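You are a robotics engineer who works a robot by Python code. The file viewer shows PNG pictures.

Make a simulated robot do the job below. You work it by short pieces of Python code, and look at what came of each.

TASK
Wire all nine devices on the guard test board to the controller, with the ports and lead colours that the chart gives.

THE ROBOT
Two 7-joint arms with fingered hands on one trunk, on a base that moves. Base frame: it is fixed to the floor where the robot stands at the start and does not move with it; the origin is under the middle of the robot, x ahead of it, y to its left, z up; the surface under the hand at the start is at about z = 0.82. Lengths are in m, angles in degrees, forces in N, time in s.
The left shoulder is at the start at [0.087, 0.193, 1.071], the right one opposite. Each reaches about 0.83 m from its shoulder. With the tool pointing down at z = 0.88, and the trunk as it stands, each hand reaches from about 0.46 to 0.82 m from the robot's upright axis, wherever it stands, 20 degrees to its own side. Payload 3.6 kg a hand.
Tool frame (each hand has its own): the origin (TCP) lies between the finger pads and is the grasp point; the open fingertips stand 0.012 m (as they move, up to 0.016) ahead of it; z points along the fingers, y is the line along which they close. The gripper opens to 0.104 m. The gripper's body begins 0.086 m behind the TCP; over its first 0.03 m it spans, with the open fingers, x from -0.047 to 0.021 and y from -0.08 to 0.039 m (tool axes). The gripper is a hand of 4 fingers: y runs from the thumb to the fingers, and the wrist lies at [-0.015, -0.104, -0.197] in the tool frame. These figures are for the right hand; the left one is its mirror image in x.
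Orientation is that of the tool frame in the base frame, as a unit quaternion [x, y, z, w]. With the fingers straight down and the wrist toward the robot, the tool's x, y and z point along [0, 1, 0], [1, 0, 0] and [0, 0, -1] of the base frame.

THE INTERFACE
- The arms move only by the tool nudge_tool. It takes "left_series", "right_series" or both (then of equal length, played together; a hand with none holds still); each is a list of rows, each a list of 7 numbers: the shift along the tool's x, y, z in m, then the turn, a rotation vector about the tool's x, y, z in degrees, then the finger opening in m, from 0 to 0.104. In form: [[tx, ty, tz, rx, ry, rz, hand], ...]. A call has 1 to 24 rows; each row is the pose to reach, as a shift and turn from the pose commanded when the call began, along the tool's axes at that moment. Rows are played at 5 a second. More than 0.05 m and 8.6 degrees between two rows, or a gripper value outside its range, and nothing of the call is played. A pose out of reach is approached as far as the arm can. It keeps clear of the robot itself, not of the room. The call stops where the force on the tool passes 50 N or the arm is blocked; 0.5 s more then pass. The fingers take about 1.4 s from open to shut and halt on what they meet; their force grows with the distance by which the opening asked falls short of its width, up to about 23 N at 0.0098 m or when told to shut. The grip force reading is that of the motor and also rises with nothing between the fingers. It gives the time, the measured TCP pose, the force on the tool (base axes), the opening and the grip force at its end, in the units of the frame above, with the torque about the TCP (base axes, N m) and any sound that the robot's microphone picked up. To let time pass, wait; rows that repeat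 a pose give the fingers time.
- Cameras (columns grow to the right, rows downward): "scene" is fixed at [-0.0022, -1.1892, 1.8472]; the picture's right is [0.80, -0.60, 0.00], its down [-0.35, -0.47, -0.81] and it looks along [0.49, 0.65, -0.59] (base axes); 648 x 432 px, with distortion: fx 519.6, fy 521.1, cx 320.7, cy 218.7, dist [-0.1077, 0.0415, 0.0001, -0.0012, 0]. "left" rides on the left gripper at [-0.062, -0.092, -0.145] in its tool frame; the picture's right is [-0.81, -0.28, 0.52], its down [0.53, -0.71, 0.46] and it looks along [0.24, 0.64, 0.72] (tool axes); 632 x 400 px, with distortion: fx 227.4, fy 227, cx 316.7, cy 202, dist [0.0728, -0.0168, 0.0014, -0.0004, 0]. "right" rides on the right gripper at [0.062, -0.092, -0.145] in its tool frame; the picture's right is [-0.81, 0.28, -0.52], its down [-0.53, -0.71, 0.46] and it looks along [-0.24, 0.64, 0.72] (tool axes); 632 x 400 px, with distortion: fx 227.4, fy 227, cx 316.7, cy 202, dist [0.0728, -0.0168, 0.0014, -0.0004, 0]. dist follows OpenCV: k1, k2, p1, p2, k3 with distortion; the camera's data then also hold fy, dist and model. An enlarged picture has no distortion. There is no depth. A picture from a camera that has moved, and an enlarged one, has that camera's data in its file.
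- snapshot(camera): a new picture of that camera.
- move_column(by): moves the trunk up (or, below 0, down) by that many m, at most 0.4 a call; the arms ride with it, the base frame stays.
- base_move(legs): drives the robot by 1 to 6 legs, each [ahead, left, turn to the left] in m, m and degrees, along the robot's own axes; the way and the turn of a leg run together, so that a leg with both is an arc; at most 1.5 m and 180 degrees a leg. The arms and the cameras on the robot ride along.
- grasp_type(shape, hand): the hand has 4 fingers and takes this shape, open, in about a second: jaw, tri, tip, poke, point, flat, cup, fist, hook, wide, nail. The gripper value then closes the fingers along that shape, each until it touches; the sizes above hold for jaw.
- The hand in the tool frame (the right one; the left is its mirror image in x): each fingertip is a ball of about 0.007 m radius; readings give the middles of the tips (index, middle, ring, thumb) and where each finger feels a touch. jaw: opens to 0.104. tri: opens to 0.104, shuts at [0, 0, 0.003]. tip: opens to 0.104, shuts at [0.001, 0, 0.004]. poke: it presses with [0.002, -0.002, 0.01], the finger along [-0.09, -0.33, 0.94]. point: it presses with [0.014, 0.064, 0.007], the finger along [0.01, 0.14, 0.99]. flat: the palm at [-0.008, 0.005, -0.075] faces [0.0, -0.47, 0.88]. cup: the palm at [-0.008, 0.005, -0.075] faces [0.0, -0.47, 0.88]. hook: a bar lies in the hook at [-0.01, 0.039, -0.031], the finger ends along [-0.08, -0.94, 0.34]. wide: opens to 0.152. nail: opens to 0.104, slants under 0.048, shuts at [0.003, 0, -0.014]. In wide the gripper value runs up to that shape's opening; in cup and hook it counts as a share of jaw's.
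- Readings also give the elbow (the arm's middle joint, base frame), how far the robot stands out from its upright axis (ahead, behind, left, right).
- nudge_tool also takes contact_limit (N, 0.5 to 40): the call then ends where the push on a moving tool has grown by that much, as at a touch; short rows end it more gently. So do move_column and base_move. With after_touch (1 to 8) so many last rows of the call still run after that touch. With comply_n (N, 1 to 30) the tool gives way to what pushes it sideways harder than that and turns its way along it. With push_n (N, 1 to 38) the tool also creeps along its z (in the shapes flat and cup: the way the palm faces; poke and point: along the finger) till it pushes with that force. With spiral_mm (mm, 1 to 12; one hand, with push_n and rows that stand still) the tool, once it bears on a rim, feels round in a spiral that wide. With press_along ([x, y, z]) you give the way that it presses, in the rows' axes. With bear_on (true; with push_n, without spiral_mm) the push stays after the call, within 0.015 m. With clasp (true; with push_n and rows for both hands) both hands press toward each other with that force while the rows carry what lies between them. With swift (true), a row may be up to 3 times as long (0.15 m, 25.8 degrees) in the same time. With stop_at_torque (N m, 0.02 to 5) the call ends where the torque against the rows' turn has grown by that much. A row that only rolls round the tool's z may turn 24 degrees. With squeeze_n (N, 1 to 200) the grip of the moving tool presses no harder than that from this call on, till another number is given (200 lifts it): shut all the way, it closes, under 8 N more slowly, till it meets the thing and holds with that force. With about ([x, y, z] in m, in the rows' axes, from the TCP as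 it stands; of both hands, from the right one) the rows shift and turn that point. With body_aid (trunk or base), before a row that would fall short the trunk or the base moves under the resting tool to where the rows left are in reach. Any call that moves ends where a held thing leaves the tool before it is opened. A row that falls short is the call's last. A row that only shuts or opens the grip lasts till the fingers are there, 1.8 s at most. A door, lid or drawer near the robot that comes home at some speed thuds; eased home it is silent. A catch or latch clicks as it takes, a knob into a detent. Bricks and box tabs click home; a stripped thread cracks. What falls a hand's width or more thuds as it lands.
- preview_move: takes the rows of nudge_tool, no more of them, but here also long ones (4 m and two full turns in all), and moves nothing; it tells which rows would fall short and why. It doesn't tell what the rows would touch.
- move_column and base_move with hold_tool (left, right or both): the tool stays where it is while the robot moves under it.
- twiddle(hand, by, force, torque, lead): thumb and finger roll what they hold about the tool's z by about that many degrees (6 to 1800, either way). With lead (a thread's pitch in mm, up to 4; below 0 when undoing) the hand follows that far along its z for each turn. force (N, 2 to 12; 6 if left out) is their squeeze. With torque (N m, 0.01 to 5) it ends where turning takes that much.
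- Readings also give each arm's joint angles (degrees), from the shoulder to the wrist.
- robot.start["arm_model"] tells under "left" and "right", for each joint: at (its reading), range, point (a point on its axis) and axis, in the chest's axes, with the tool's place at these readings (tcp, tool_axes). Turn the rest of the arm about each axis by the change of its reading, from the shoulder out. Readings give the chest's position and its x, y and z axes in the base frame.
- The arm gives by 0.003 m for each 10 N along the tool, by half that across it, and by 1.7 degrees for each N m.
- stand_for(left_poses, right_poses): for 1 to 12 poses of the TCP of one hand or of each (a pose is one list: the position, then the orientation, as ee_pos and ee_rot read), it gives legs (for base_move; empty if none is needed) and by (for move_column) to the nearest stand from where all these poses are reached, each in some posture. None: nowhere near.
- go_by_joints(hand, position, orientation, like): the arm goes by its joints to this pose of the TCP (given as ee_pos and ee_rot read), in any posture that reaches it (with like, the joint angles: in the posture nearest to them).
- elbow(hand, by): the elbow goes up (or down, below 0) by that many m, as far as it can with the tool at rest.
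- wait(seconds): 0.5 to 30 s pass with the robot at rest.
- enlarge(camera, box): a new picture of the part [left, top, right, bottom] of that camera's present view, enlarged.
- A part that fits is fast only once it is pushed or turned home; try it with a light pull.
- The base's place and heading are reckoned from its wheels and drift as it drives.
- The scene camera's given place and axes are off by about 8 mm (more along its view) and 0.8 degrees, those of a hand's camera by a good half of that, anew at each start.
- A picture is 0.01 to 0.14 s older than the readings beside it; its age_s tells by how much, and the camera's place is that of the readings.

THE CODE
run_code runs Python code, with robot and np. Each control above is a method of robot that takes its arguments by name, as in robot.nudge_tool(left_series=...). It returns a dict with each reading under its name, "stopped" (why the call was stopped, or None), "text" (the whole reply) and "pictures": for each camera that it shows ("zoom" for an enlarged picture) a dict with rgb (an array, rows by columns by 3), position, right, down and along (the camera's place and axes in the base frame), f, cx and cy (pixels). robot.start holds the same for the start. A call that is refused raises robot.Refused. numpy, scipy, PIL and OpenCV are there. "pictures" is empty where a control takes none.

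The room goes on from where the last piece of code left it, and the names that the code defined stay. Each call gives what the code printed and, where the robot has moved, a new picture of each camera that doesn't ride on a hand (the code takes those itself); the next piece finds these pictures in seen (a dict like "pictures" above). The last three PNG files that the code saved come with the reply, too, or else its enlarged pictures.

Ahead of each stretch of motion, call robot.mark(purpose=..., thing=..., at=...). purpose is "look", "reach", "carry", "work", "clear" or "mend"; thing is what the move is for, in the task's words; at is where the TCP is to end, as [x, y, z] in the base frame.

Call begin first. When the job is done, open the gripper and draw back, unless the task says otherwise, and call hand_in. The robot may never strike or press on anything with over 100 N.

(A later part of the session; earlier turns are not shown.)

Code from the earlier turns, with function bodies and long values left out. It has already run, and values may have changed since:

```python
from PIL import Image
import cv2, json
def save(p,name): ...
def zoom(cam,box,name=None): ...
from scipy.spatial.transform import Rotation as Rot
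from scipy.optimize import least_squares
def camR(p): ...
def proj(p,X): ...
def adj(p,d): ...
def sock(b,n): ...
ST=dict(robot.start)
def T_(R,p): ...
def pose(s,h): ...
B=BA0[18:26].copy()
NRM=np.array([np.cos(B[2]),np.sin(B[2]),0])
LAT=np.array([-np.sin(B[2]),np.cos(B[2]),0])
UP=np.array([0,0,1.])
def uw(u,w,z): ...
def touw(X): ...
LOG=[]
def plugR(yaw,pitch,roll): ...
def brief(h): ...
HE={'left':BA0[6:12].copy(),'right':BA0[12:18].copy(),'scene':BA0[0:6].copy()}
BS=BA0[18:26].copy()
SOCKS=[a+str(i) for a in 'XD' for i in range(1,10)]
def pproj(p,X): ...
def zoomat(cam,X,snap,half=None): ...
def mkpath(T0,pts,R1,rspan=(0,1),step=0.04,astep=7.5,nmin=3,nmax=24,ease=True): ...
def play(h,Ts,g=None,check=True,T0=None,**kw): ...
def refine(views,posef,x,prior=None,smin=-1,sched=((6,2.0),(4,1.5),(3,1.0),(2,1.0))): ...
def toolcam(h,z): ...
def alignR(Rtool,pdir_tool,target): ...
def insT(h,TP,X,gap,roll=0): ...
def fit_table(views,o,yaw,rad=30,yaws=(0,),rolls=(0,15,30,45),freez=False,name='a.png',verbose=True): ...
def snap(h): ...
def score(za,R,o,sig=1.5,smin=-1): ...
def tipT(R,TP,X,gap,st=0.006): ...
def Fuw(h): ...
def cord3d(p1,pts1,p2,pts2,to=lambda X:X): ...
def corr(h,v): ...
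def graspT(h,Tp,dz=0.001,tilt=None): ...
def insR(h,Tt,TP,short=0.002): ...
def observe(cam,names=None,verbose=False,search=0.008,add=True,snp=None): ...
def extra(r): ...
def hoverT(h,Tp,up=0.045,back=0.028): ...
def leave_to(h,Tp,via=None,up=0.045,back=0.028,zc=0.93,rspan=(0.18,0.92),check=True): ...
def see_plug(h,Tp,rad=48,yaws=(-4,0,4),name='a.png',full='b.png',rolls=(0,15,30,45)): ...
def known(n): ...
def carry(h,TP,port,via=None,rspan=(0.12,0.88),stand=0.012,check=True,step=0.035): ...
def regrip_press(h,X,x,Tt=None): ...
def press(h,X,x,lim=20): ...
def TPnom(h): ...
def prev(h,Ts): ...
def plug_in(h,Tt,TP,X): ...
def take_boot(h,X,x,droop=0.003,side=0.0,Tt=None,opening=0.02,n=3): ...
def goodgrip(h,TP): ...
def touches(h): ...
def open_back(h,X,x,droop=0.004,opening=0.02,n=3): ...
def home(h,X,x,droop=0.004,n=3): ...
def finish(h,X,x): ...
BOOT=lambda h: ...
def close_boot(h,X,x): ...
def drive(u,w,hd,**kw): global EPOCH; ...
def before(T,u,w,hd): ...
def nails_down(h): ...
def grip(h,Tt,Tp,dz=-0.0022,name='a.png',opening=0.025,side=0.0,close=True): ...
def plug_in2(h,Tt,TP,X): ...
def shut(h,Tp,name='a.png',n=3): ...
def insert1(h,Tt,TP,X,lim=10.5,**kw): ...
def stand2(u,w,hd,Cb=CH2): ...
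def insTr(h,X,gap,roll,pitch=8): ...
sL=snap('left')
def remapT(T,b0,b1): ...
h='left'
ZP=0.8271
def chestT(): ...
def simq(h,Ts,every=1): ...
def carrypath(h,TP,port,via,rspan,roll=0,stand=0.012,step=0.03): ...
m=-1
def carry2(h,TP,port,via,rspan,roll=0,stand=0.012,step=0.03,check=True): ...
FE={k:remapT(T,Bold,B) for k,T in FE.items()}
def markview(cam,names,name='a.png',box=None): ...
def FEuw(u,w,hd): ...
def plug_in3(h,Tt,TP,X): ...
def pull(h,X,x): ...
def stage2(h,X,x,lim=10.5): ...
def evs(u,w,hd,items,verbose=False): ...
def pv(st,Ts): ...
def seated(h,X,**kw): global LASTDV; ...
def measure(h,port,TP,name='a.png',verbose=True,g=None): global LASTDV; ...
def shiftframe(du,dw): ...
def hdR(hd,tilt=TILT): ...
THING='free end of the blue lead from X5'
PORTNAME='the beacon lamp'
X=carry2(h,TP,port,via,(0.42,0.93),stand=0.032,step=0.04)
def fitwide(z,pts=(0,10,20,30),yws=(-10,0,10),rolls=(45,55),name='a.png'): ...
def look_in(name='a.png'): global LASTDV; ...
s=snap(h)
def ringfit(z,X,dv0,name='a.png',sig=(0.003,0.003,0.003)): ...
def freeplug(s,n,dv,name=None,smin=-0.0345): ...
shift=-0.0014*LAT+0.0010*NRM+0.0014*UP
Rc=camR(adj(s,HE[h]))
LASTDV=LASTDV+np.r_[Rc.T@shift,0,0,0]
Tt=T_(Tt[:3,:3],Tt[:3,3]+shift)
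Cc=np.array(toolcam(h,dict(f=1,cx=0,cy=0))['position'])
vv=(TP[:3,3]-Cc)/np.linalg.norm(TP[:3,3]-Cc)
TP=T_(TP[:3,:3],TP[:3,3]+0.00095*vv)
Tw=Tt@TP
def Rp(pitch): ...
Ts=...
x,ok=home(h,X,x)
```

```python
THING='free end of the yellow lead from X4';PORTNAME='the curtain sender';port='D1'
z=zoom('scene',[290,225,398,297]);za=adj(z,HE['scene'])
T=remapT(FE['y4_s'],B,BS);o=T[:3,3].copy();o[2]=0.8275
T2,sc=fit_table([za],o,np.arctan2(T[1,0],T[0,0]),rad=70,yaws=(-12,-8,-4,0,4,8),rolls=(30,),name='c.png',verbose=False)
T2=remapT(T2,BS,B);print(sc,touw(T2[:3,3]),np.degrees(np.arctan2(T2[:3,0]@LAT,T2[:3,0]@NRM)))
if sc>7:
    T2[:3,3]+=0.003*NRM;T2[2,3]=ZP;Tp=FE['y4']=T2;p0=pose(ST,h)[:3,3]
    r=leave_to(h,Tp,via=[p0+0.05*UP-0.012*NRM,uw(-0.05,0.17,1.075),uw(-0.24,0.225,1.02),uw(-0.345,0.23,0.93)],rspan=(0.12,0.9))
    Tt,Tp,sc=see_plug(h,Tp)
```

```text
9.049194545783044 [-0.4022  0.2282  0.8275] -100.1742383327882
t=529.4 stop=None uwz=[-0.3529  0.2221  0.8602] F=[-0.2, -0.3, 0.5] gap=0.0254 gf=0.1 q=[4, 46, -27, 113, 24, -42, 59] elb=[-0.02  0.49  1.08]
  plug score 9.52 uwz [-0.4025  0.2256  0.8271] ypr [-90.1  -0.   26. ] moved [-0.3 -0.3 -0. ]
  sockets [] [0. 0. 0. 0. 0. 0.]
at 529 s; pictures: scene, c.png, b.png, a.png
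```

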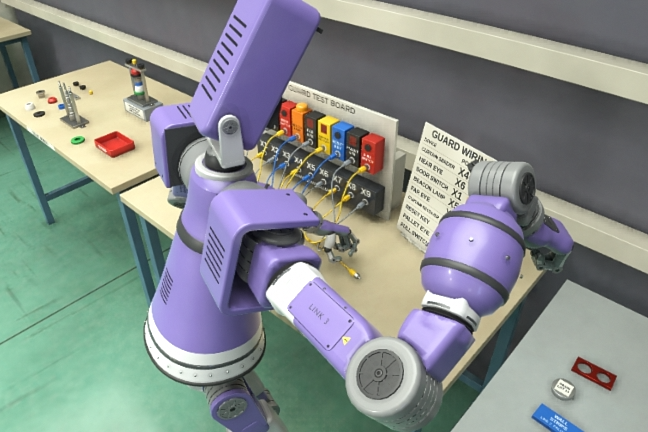

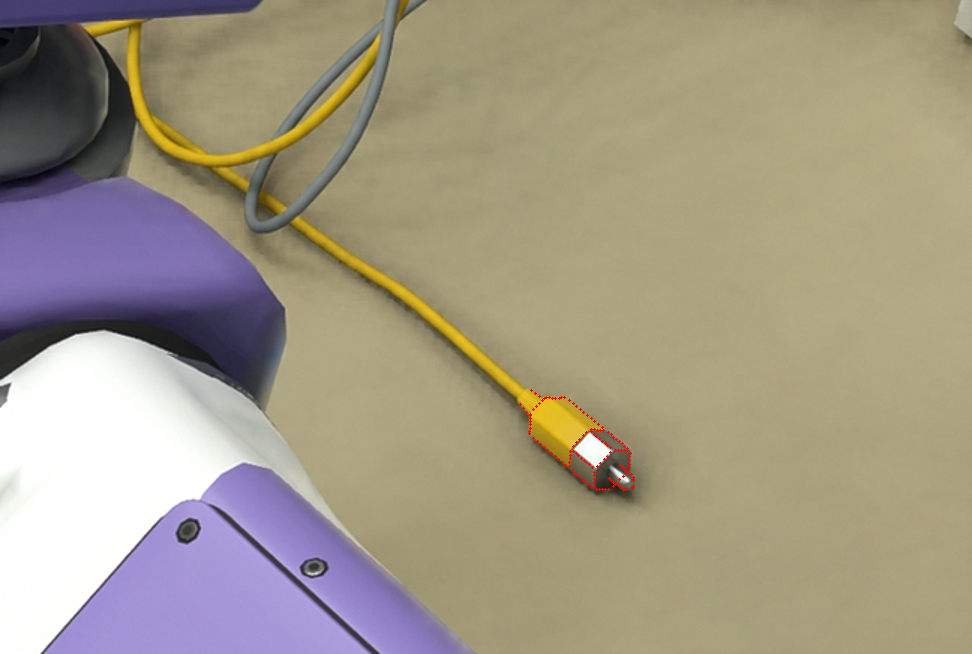

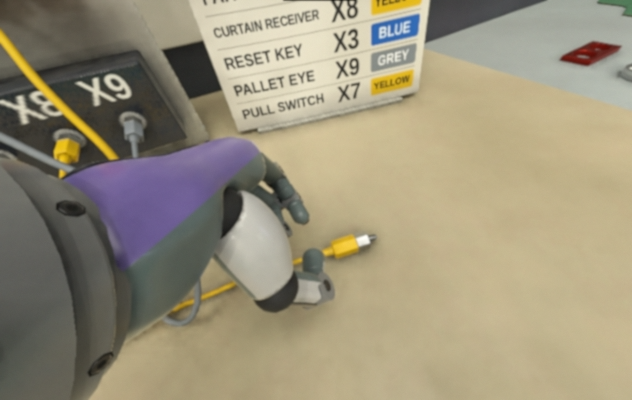

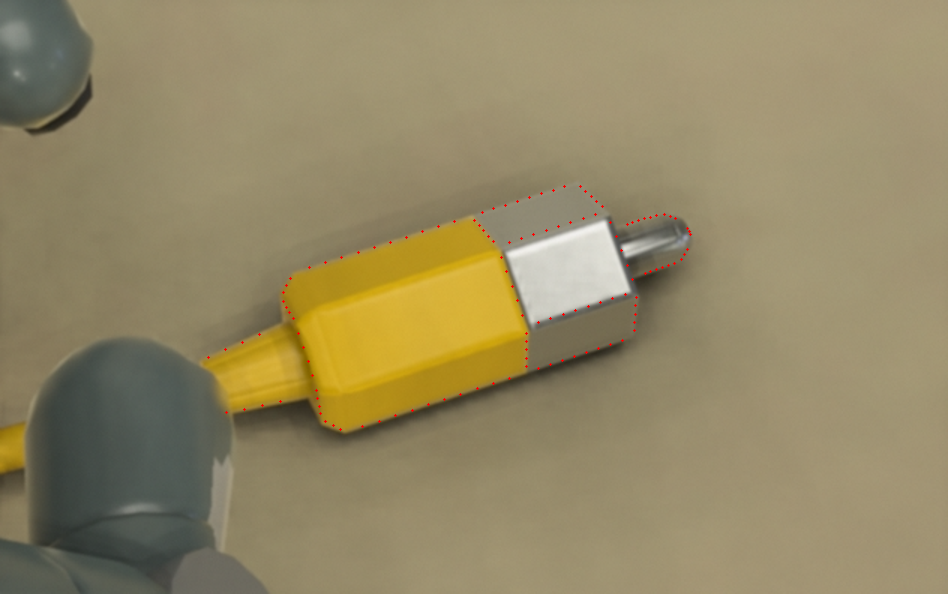

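```python
TP,sc=grip(h,Tt,Tp,dz=-0.0003)
print(touches(h),Fuw(h),ST['left_fingertips']); 
if TP is not None:
    print(goodgrip(h,TP))
    T0=pose(ST,h);p0=T0[:3,3];Ti=insT(h,TP,sock(B,port),0.014);p1=Ti[:3,3]
    pts=[p0+0.05*UP-0.012*NRM,uw(-0.32,0.335,0.885),uw(-0.1,0.34,0.885),uw(0.1,0.32,0.90)]
    Ts=mkpath(T0,pts,hdR(-65),rspan=(0.4,1.0),step=0.036)
    Ts2=mkpath(Ts[-1],[uw(0.22,0.28,0.95),uw(0.24,0.15,1.015),p1],Ti[:3,:3],rspan=(0,0.85),step=0.03)
    print(len(Ts),len(Ts2));prev(h,Ts);prev(h,Ts[1::2]+Ts2[1::2][-10:]+[insT(h,TP,sock(B,port),-0.016)])
    via=[p0+0.05*UP-0.012*NRM,uw(-0.32,0.335,0.885),uw(-0.08,0.34,0.885),uw(0.17,0.32,0.91),uw(0.24,0.17,1.015)]
    Ts3,X,Ti=carrypath(h,TP,port,via,(0.35,0.92),0,stand=0.014,step=0.04)
    print(len(Ts3),max(np.linalg.norm(a[:3,3]-b[:3,3]) for a,b in zip(Ts3,Ts3[1:])),max(np.degrees(np.linalg.norm(Rot.from_matrix(a[:3,:3].T@b[:3,:3]).as_rotvec())) for a,b in zip(Ts3,Ts3[1:])));prev(h,Ts3)
```

```text
t=531.1 stop=None uwz=[-0.3809  0.2215  0.8137] F=[-0.6, 0.7, 6.2] gap=0.0258 gf=0.0 q=[7, 38, -31, 104, 19, -38, 58] elb=[-0.05  0.49  1.05]
   > left_touch: [[0.003, 0.0217, -0.0085], [0.011, -0.0007, -0.0244], -, [0.0014, -0.0226, -0.0077]]
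t=532.2 stop=None uwz=[-0.3809  0.2219  0.8136] F=[-1.2, -0.3, 2.1] gap=0.0133 gf=10.5 q=[7, 38, -31, 104, 19, -38, 58] elb=[-0.05  0.49  1.05]
   > left_touch: [[-0.0024, 0.0068, -0.0148], -, -, [-0.0006, -0.0103, -0.0123]]
  F [-0.1  1.2  2.1]
  score 5.87 (8.72,2.85) front [-26.   -2.9  -3.4] ypr [-0.2 -0.8 36.5] grip pt [ -3.   -2.8 -15.5]
  score 5.32 (8.33,3.01) front [-26.2  -3.6  -4.5] ypr [ 0.3 -1.1 42.9] grip pt [ -3.3  -3.8 -16.7]
  score 1.74 (5.96,4.22) front [-25.6  -0.2  -3.7] ypr [-0.7 -4.1  1.6] grip pt [ -3.3   0.1 -17.1]
[[-0.0024, 0.0068, -0.0148], None, None, [-0.0006, -0.0103, -0.0123]] [-0.1  1.2  2.1] [[-0.0031, 0.012, -0.0139], [0.0089, -0.0042, -0.0496], [0.0245, -0.0076, -0.0584], [-0.0024, -0.0152, -0.0153]]
True
18 15
  preview: every row is in reach
  preview: every row is in reach
24 0.044772554548733155 7.835424746551205
  preview: every row is in reach
at 532 s; pictures: scene, a.png
```

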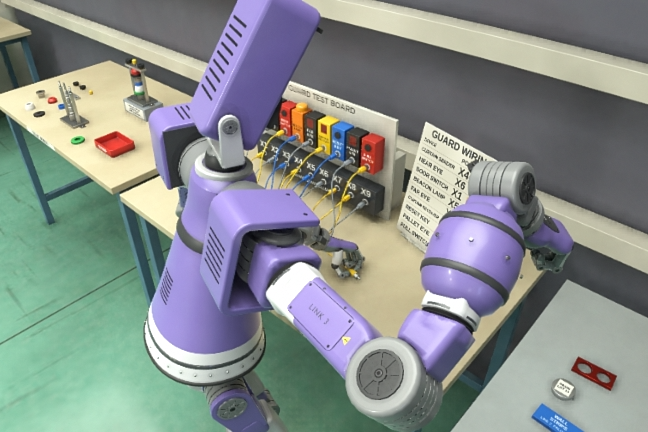

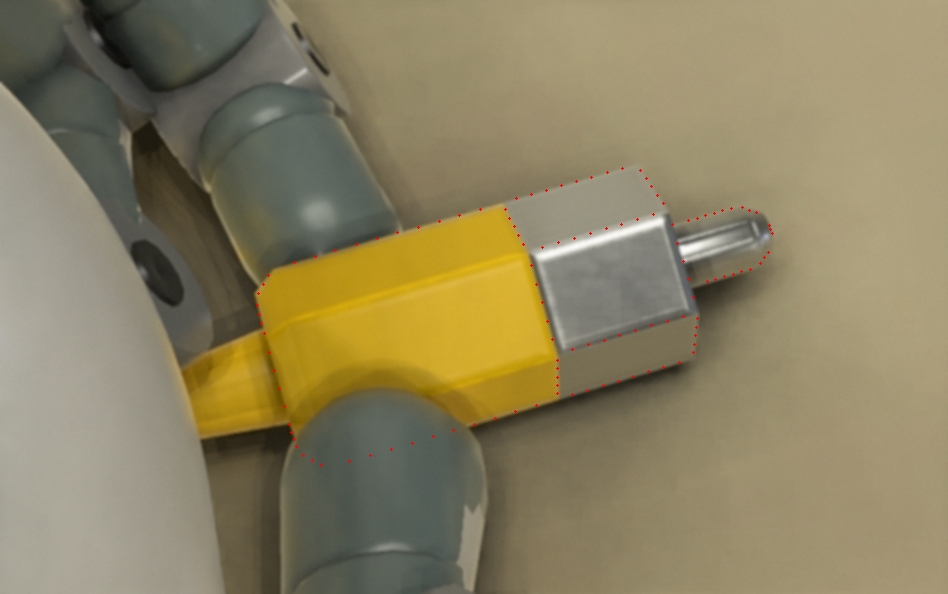

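```python
robot.mark(purpose='carry',thing=THING+' to '+PORTNAME,at=[float(v) for v in p1+0.02*NRM])
r=play(h,Ts,0.0)
print(touches(h),Fuw(h));save(snap(h),'b.png');save(zoom(h,[170,0,632,292]),'c.png')
```

```text
t=536.4 stop=None uwz=[0.1013 0.3191 0.9001] F=[0.4, -0.4, -0.2] gap=0.0104 gf=4.7 q=[-51, 33, 52, 94, 95, -37, -8] elb=[0.03 0.7  1.16]
   > left_touch: [[-0.0038, 0.0059, -0.0147], -, -, [-0.0021, -0.0081, -0.0151]]
[[-0.0038, 0.0059, -0.0147], None, None, [-0.0021, -0.0081, -0.0151]] [-0.5 -0.3 -0.2]
at 536 s; pictures: scene, b.png, c.png
```

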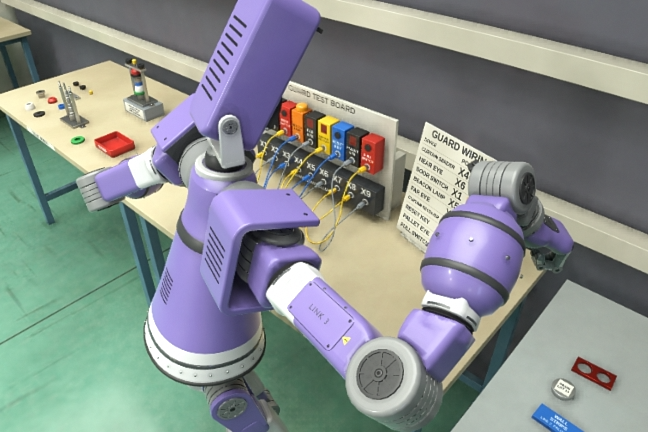

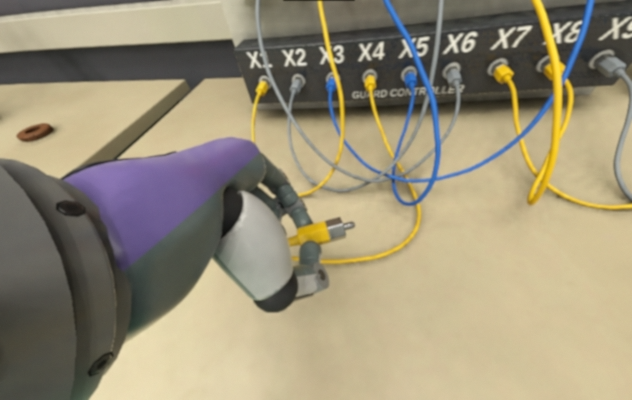

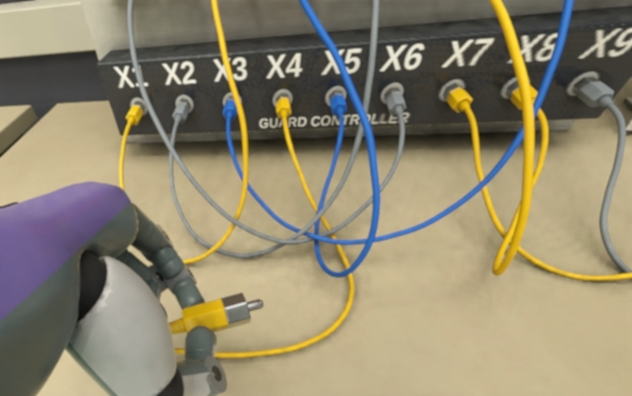

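```python
X=carry2(h,TP,port,[uw(0.22,0.28,0.95),uw(0.24,0.15,1.015)],(0,0.85),stand=0.014,step=0.03)
print(touches(h),Fuw(h))
s=snap(h);save(s,'b.png')
Tt,TP=measure(h,port,TP,g=[0.003*m,-0.002,-0.015])
def landmarks(s,names):
    res={n:freeplug(s,n,LASTDV) for n in names};res={k:v for k,v in res.items() if v is not None}
    C=touw(adj(s,HE[h]+LASTDV)['position']);rr=touw(X)-C;pp=np.array([-rr[2],rr[0]]);pp/=np.linalg.norm(pp)
    A=[3*pp]+[v[2][[0,2]] for v in res.values()];b=[0]+[v[0]@v[2] for v in res.values()]
    f=least_squares(lambda x:(np.array(A)@x-b)/0.3,[0,0],loss='soft_l1');print('frame offset u,z mm',np.round(f.x,2),'res',np.round(f.fun*0.3,2));return f.x/1000
off=landmarks(s,('D2','D3','X1','X2','X3','X4'))
```

```text
t=539.9 stop=None uwz=[0.2418 0.0436 1.0102] F=[-0.2, 0.0, -1.1] gap=0.0094 gf=4.7 q=[23, 66, 3, 53, 27, -59, 93] elb=[0.04 0.42 1.19]
   > left_touch: [[-0.0041, 0.0064, -0.0148], -, -, [-0.0021, -0.0086, -0.014]]
[[-0.0041, 0.0064, -0.0148], None, None, [-0.0021, -0.0086, -0.014]] [ 0.   0.2 -1.1]
  score 4.24 (8.85,4.62) front [-25.7  -4.3  -2.6] ypr [-3.3  2.1 -7.2] grip pt [ -2.2  -2.8 -13.5]
  score 3.22 (8.07,4.85) front [-25.5  -3.5  -1.7] ypr [-4.2  2.3 -3.7] grip pt [ -2.   -1.6 -12.5]
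 sockets ['D1'] dv [ 1.88 -1.63 -0.08  0.08  0.09 -0.02] cost 4.7
 tip-socket uwz mm [-1.59 10.38 -1.16] axis lat,up deg [-3.1  2.8]
D2 4.2 off [0.2 0.3 0.1] along -0.17 perp 0.21 pp [0.98 0.   0.22] ypr [-1.2  1.9 46.5]
X1 4.7 off [0.1 0.1 0. ] along -0.01 perp 0.07 pp [0.95 0.   0.32] ypr [ 1.9  1.7 11. ]
X2 5.1 off [ 0.3 -0.1 -1.1] along 1.14 perp 0.22 pp [0.99 0.   0.12] ypr [ 0.5  0.2 10.1]
frame offset u,z mm [ 0.27 -0.42] res [-0.01 -0.04  0.05 -0.  ]
at 540 s; pictures: scene, b.png, a.png
```

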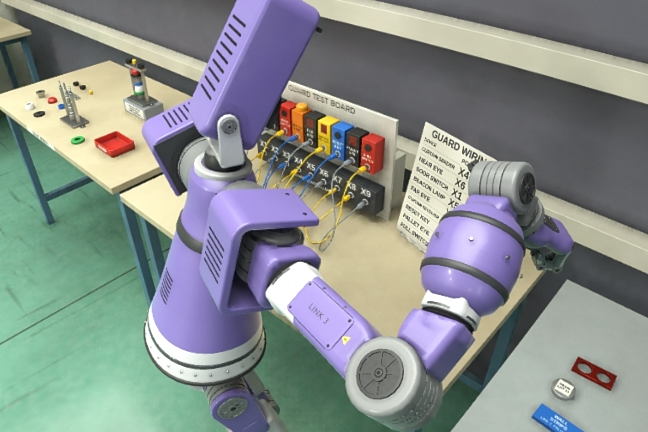

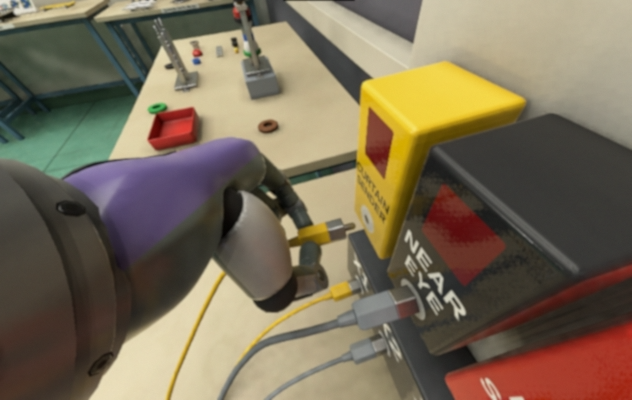

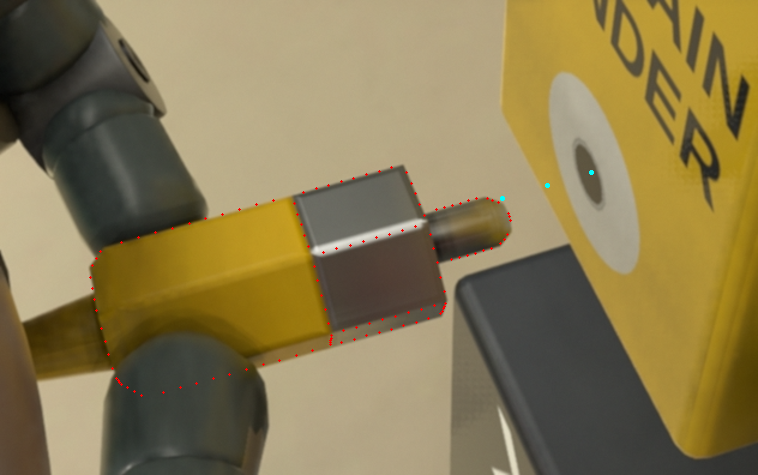

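```python
shift=-off[0]*LAT-off[1]*UP;Tt=T_(Tt[:3,:3],Tt[:3,3]+shift)
LASTDV=LASTDV+np.r_[camR(adj(s,HE[h])).T@shift,0,0,0]
R,ang,cw=insR(h,Tt,TP);Te=tipT(R,TP,X,-0.012);d=pose(ST,h)@np.linalg.inv(Tt);print(ang)
if prev(h,[d@tipT(R,TP,X,0.004),d@Te]):
    x,ok=plug_in(h,Tt,TP,X);print(ok)
```

```text
0.0
  preview: every row is in reach
t=542.6 stop=stopped in row 10 (left hand): the force on the tool changed by as much as was asked; the commanded pose now lies on the row's line, as far along as the tool got uwz=[0.2444 0.0266 1.0116] F=[-4.1, -0.7, -1.3] gap=0.0087 gf=21.0 q=[42, 62, -6, 41, 19, -61, 90] elb=[0.01 0.37 1.2 ]
   > left_touch: [[-0.0036, 0.0054, -0.0126], -, -, [-0.0018, -0.0082, -0.0133]]
   > stopped in row 10 (left hand): the force on the tool changed by as much as was asked; the commanded pose now lies on the row's line, as far along as the tool got
  lean 0.0 F [ 0.   4.2 -1.3]
 seat: score 2.3 gap 3.49 mm, offs [-0.8 -0.3], yaw/pitch/roll [-2.4  1.3 -7.2] []
t=544.0 stop=None uwz=[0.2414 0.0461 1.0096] F=[-0.6, 0.4, 0.9] gap=0.0204 gf=0.0 q=[25, 66, 2, 52, 27, -61, 91] elb=[0.04 0.41 1.19]
 seat: score 2.3 gap 4.39 mm, offs [-0.1 -0.1], yaw/pitch/roll [-0.5  2.1 -7.2] ['D1']
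  boot from tips uwz [ 0.  -0.2 -1.4]
t=545.9 stop=None uwz=[0.2417 0.0471 1.0088] F=[-2.5, 0.2, 0.4] gap=0.0013 gf=11.9 q=[25, 66, 2, 52, 27, -61, 91] elb=[0.04 0.42 1.2 ]
   > left_touch: [[-0.0055, 0.0017, -0.0141], -, -, [-0.0043, -0.0057, -0.0138]]
  F [0.6 2.4 0.4]
 seat: score 1.7 gap 5.11 mm, offs [-0.1 -0. ], yaw/pitch/roll [ 2.8 -0.  -7.2] ['D1']
  boot off axis -2.4 -0.0 boot in tool [ -6.3  -3.6 -15.4]
t=548.2 stop=stopped in row 9 (left hand): the force on the tool changed by as much as was asked; the commanded pose now lies on the row's line, as far along as the tool got uwz=[0.2452 0.0383 1.0091] F=[-9.4, -1.5, -0.1] gap=0.0017 gf=11.9 q=[33, 64, -1, 46, 24, -59, 88] elb=[0.03 0.4  1.2 ]
   > left_touch: [[-0.0038, 0.0007, -0.0138], -, -, [-0.0007, -0.0055, -0.0156]]
   > heard: snap
   > stopped in row 9 (left hand): the force on the tool changed by as much as was asked; the commanded pose now lies on the row's line, as far along as the tool got
  F [ 0.1  9.5 -0.1] moved 8.7
 seat: score 1.3 gap 1.18 mm, offs [0.2 0.1], yaw/pitch/roll [ -2.2  -0.  -10.2] []
t=549.4 stop=None uwz=[0.2436 0.0446 1.0091] F=[2.0, 0.4, 0.0] gap=0.0 gf=10.6 q=[27, 65, 1, 51, 26, -60, 90] elb=[0.03 0.41 1.19]
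  pull [ 0.1 -2.   0. ]
 seat: score 0.8 gap 0.88 mm, offs [-0.6 -0.3], yaw/pitch/roll [  0.6   2.  -17.5] []
True
at 550 s; pictures: scene, b.png, a.png, c.png
```

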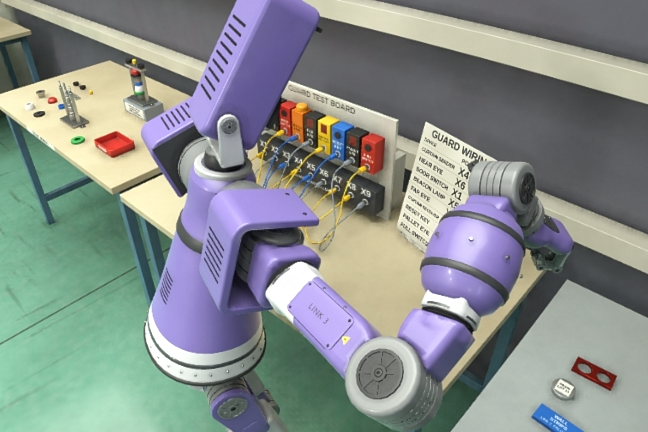

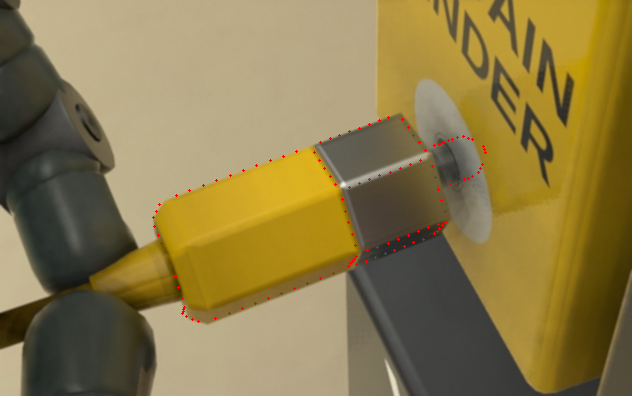

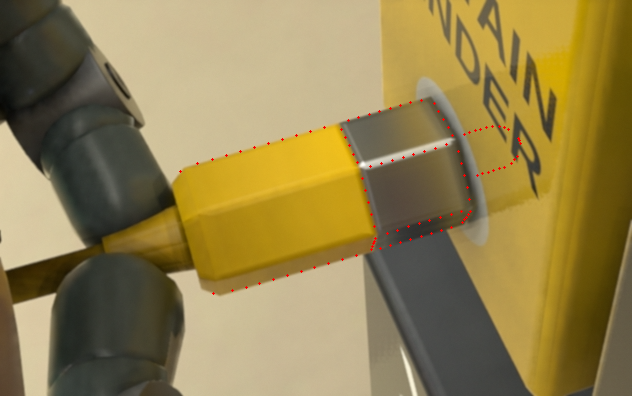

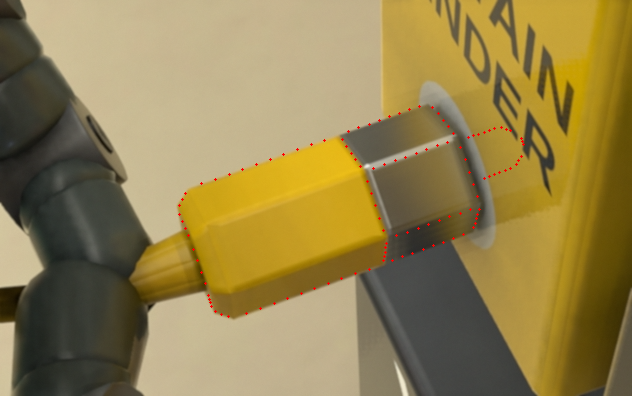

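```python
Cc=toolcam(h,dict(sL));mask=np.array([(0,150),(255,128),(320,215),(340,295),(275,320),(135,345),(95,400),(0,400)],np.float32)
P18=np.array([sock(B,n)-k*NRM for n in SOCKS for k in (0,0.035)]);out=[]
for u in (0.0,0.05,0.1,0.15,0.2):
  for w in (0.24,0.27,0.3):
    for zz in (1.0,1.04,1.08,1.12):
      for hd in (-40,-50,-60,-70):
        for tl in (27,38,48):
            T=T_(hdR(hd,tl),uw(u,w,zz));Pt=(P18-T[:3,3])@T[:3,:3]
            if ((Pt-Cc['position'])@camR(Cc))[:,2].min()<0.05: continue
            uv=proj(Cc,Pt);mg=min(min(p[0],632-p[0],p[1],400-p[1],-cv2.pointPolygonTest(mask,(float(p[0]),float(p[1])),True)) for p in uv)
            out.append((mg,u,w,zz,hd,tl))
out.sort(reverse=True)
for o in out[:12]: print(np.round(o,2))
```

```text
[ 16.13   0.     0.3    1.   -40.    48.  ]
[ 12.65   0.2    0.3    1.04 -60.    48.  ]
[ 12.25   0.05   0.3    1.04 -40.    48.  ]
[ 11.5    0.15   0.3    1.   -60.    48.  ]
[ 10.88   0.2    0.3    1.12 -70.    27.  ]
[  9.82   0.2    0.3    1.04 -70.    38.  ]
[  9.81   0.2    0.3    1.   -70.    48.  ]
[  9.48   0.     0.3    1.12 -40.    27.  ]
[  8.2    0.2    0.3    1.12 -60.    38.  ]
[  7.47   0.05   0.3    1.12 -40.    38.  ]
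[  7.2    0.     0.3    1.08 -40.    38.  ]
[  6.95   0.     0.3    1.04 -40.    38.  ]
at 550 s; pictures: none, as the robot has not moved
```

```python
T0=pose(ST,h);p0=T0[:3,3];Tf=T_(hdR(-68,27),uw(0.2,0.3,1.12))
Ts=[T0]+mkpath(T0,[p0+0.05*UP-0.012*NRM,uw(0.23,0.16,1.09),Tf[:3,3]],Tf[:3,:3],rspan=(0.2,1.0),step=0.035)
gs=[0.02]+list(np.clip(np.linspace(-0.02,0.15,len(Ts)-1),0.026,0.104));print(np.round(gs,3))
if prev(h,Ts):
    robot.mark(purpose='clear',thing='left hand from the wired board',at=[float(v) for v in Tf[:3,3]])
    r=play(h,Ts,gs)
    s=snap(h);save(s,'a.png');save(zoom(h,[200,0,632,273]),'b.png')
```

```text
[0.02  0.026 0.026 0.026 0.026 0.037 0.051 0.065 0.079 0.093 0.104 0.104 0.104 0.104]
  preview: every row is in reach
t=553.4 stop=None uwz=[0.1988 0.3011 1.1179] F=[0.5, 0.3, -0.6] gap=0.0924 gf=0.1 q=[-31, 47, 91, 83, 81, -90, -4] elb=[0.06 0.6  1.16]
at 555 s; pictures: scene, a.png, b.png
```

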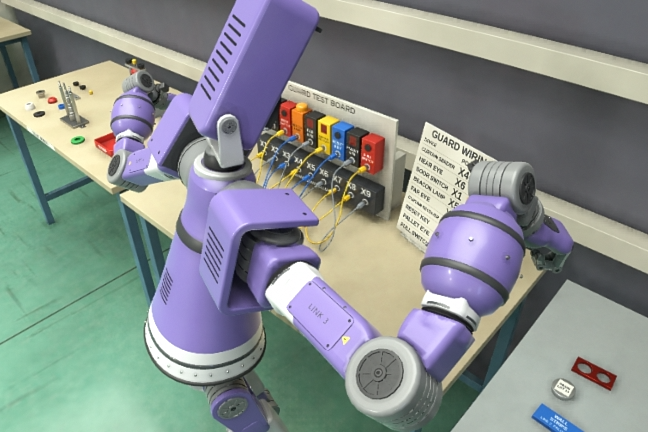

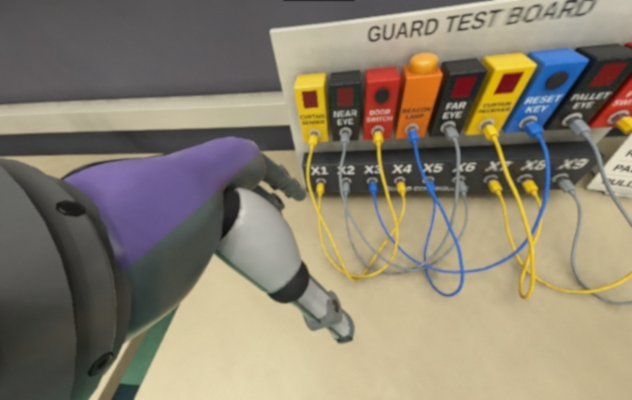

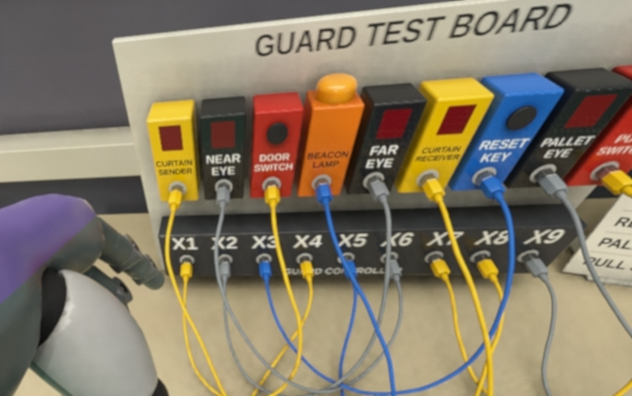

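```python
def big(cam,box,name,k=2):
    z=zoom(cam,box);im=cv2.resize(np.asarray(z['rgb']).astype('uint8'),None,fx=k,fy=k,interpolation=cv2.INTER_CUBIC);Image.fromarray(im).save(name)
big(h,[280,115,560,300],'a.png');big(h,[450,115,632,310],'b.png',1.6);big('scene',[252,110,396,225],'c.png')
```

```text
at 559 s; pictures: a.png, b.png, c.png
```

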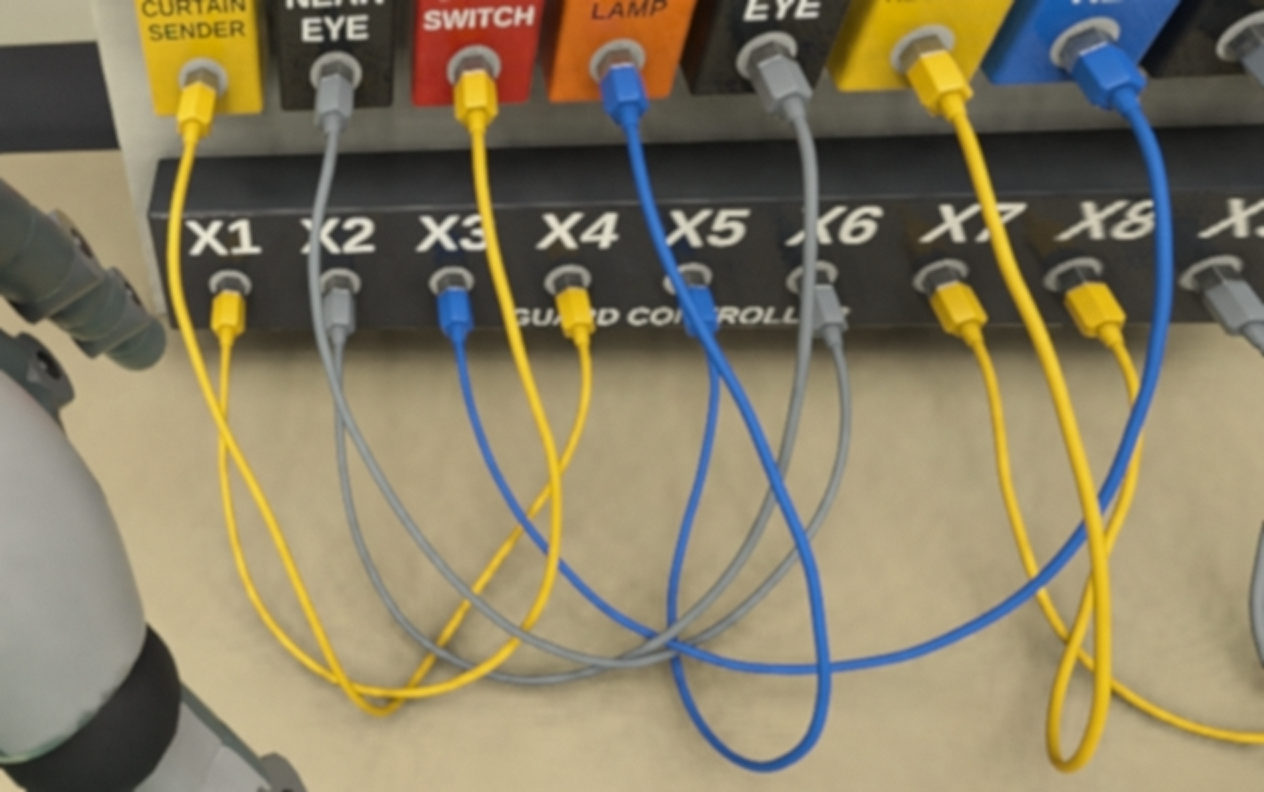

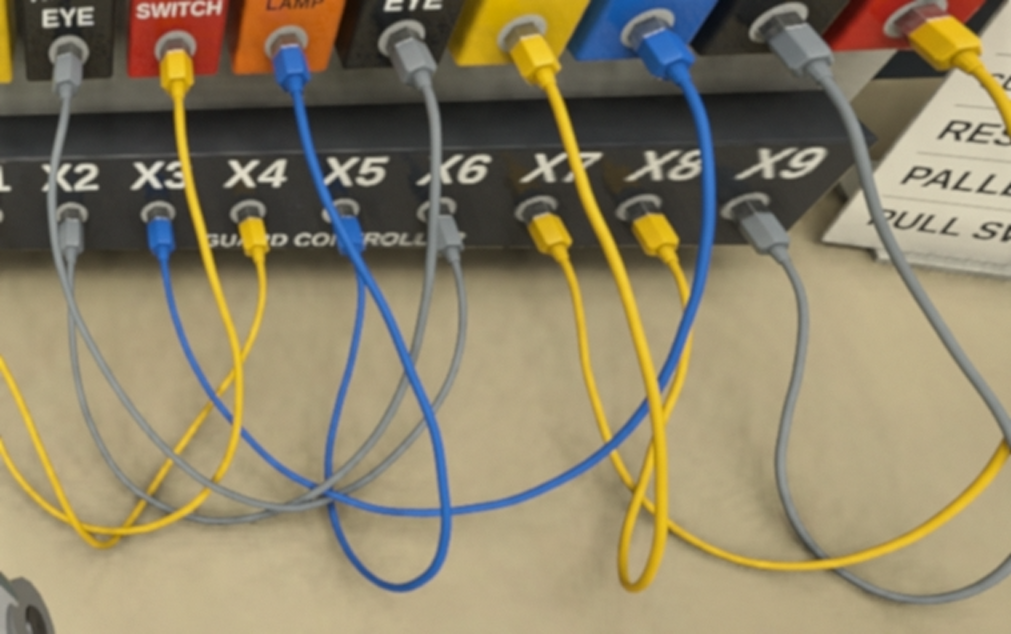

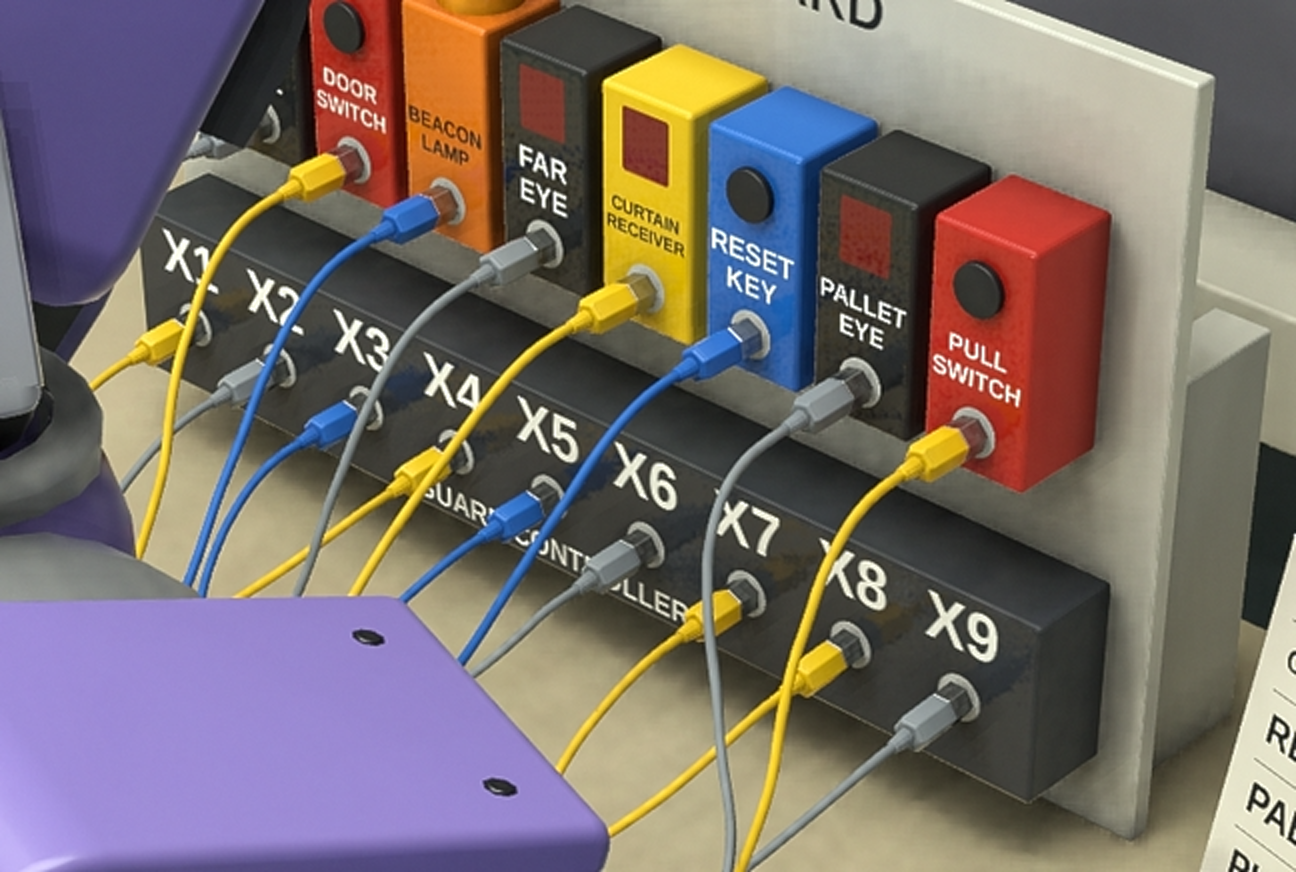

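```python
def gapfit(cam,n,b,sn):
    nr=np.array([np.cos(b[2]),np.sin(b[2]),0]);Xs=sock(b,n);z=zoomat(cam,Xs-0.02*nr,sn);za=adj(z,HE[cam])
    pf=lambda x:(plugR(b[2]+x[1],x[2],x[3]),Xs-x[0]*nr+UP*x[4],None);out=[]
    for rl in (0,15,30,45):
        for g in (0.0,0.002,0.004):
            x=refine([za],pf,[g,0,0.02,np.radians(rl),0],lambda x:np.r_[x[1:3]/0.1,x[4]/0.001],-0.0345,sched=((5,1.5),(3,1.0),(2,1.0)))
            out.append((score(za,*pf(x)[:2],1.0,-0.0345),x))
    sc,x=max(out,key=lambda t:t[0]);return f'{n}:{x[0]*1000:.1f}({sc:.0f})'
sn=snap('scene')
print(' '.join(gapfit('scene',n,BS,sn) for n in ['D%d'%i for i in range(3,10)]+['X%d'%i for i in range(1,10)]))
brief('left');brief('right');print(touches('left'),touches('right'))
print([ (L['clock'],l) for L in LOG for l in L.get('text','').split('\n') if 'heard' in l])
big(h,[295,110,375,160],'a.png',1.5)
```

```text
D3:0.5(9) D4:1.2(9) D5:0.9(9) D6:1.4(9) D7:0.6(9) D8:0.3(9) D9:-0.1(10) X1:0.6(9) X2:2.0(9) X3:2.3(9) X4:0.9(8) X5:1.4(10) X6:1.8(9) X7:0.6(8) X8:-0.5(9) X9:1.1(9)
t=553.4 stop=None uwz=[0.1988 0.3011 1.1179] F=[0.5, 0.3, -0.6] gap=0.0924 gf=0.1 q=[-31, 47, 91, 83, 81, -90, -4] elb=[0.06 0.6  1.16]
t=553.4 stop=None uwz=[-0.8949  0.4109  1.2794] F=[-0.2, -0.4, 0.2] gap=0.0294 gf=0.0 q=[82, 90, -40, 116, 83, -89, 48] elb=[-0.88  0.76  1.32]
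[None, None, None, None] [None, None, None, None]
[(80.7, 'heard: snap'), (107.3, 'heard: snap'), (131.5, 'heard: snap'), (151.9, 'heard: snap'), (173.2, 'heard: snap'), (201.4, 'heard: snap'), (238.9, 'heard: snap'), (260.0, 'heard: snap'), (283.7, 'heard: snap'), (339.2, 'heard: snap'), (363.3, 'heard: snap'), (386.0, 'heard: snap'), (411.7, 'heard: snap'), (436.4, 'heard: snap'), (463.5, 'heard: snap'), (488.9, 'heard: snap'), (521.8, 'heard: snap'), (548.2, 'heard: snap')]
at 585 s; pictures: a.png
```

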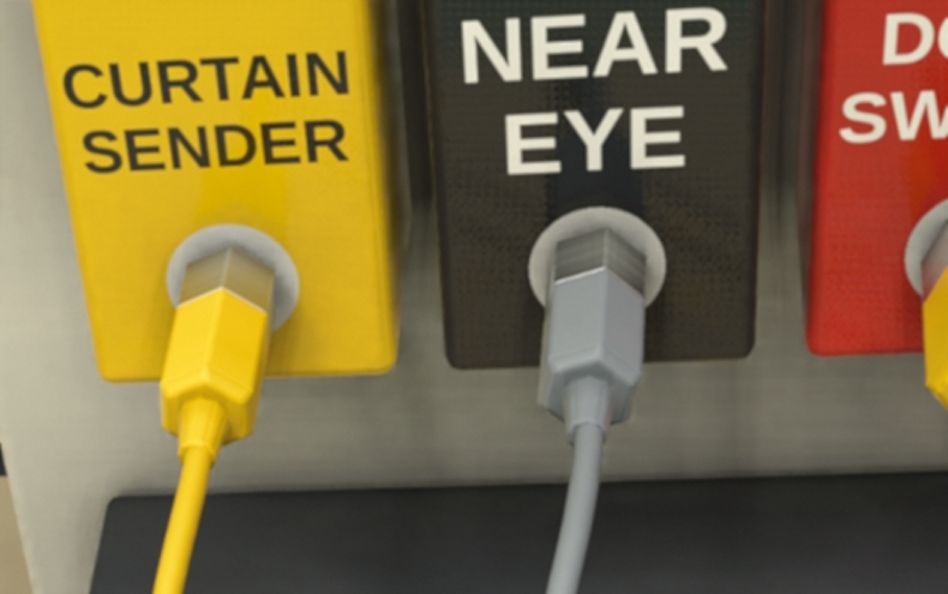

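```python
def tiles(cam,names,b,sn,half,name):
    ims=[]
    for n in names:
        nr=np.array([np.cos(b[2]),np.sin(b[2]),0]);Xs=sock(b,n);z=zoomat(cam,Xs-0.008*nr,sn);za=adj(z,HE[cam]);c=pproj(za,Xs-0.006*nr).ravel()
        M=np.array([[150/half,0,150-c[0]*150/half],[0,150/half,150-c[1]*150/half]])
        im=cv2.warpAffine(np.asarray(z['rgb']).astype('uint8'),M,(300,300),flags=cv2.INTER_CUBIC);im=(255*(im/255)**0.7).astype('uint8');cv2.putText(im,n,(5,22),0,0.7,(255,0,0),2);ims.append(im)
    Image.fromarray(np.vstack([np.hstack(ims[i:i+3]) for i in range(0,len(ims),3)])).save(name)
Xs9=['X%d'%i for i in range(1,10)]
tiles('scene',Xs9,BS,sn,45,'a.png');tiles(h,Xs9,B,snap(h),60,'b.png')
```

```text
at 594 s; pictures: a.png, b.png
```

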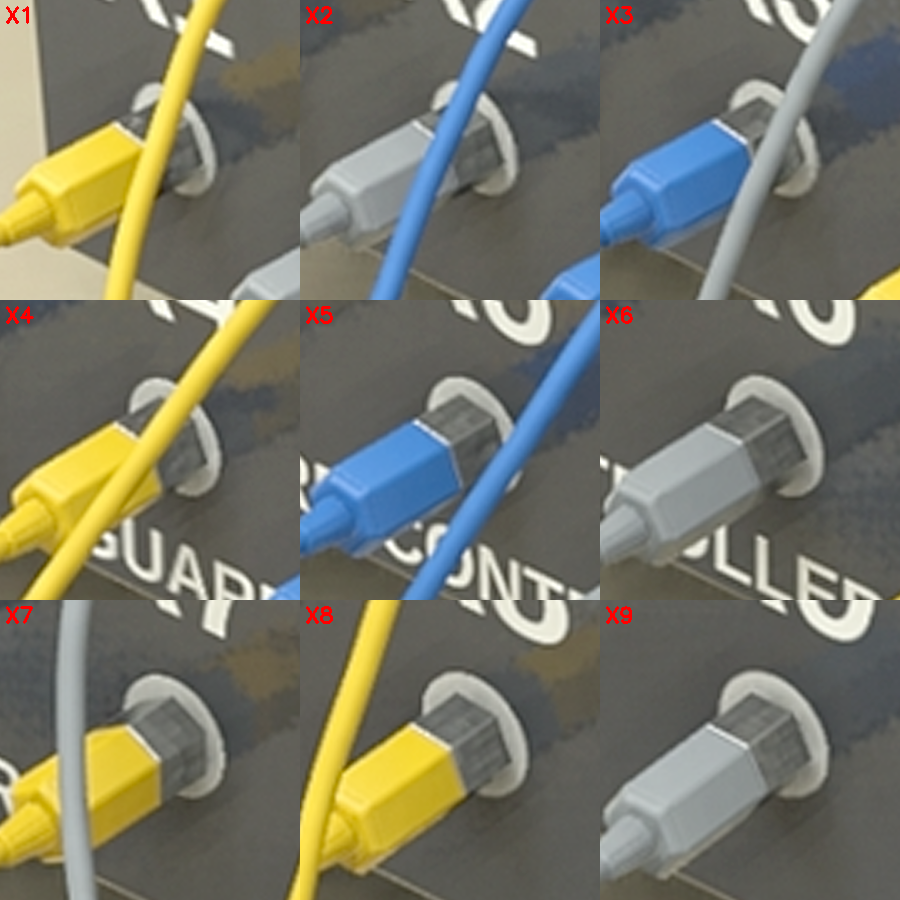

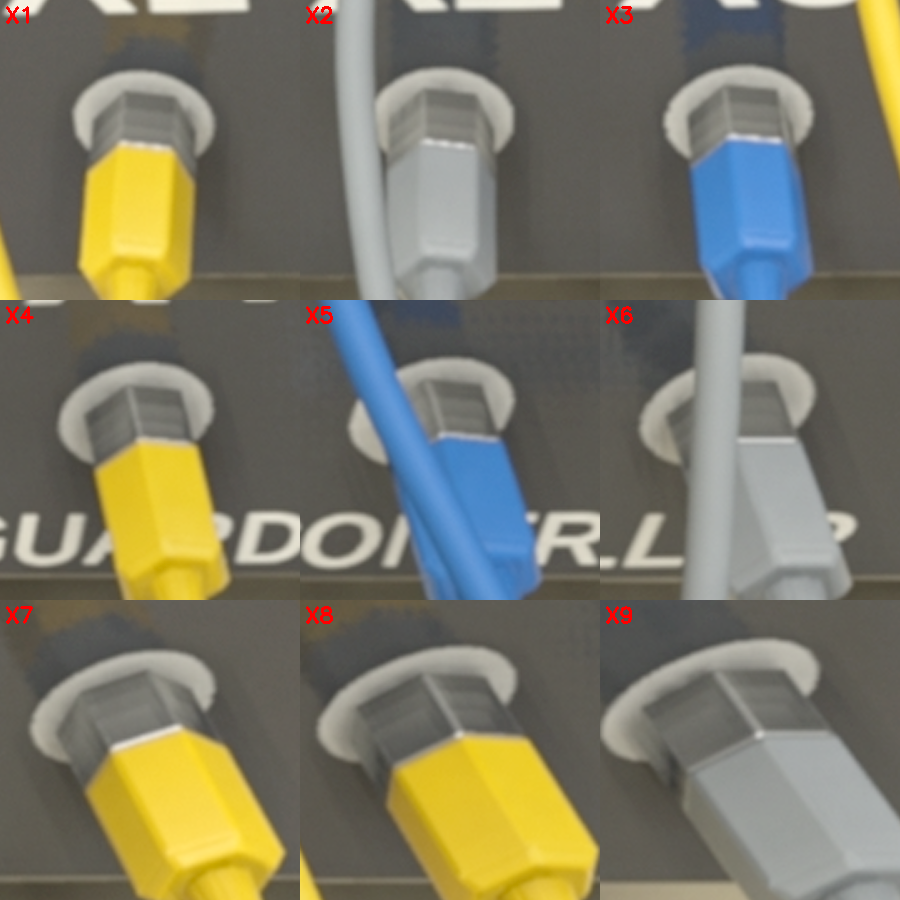

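Request:
hand_in()

```text
Handed in.
```

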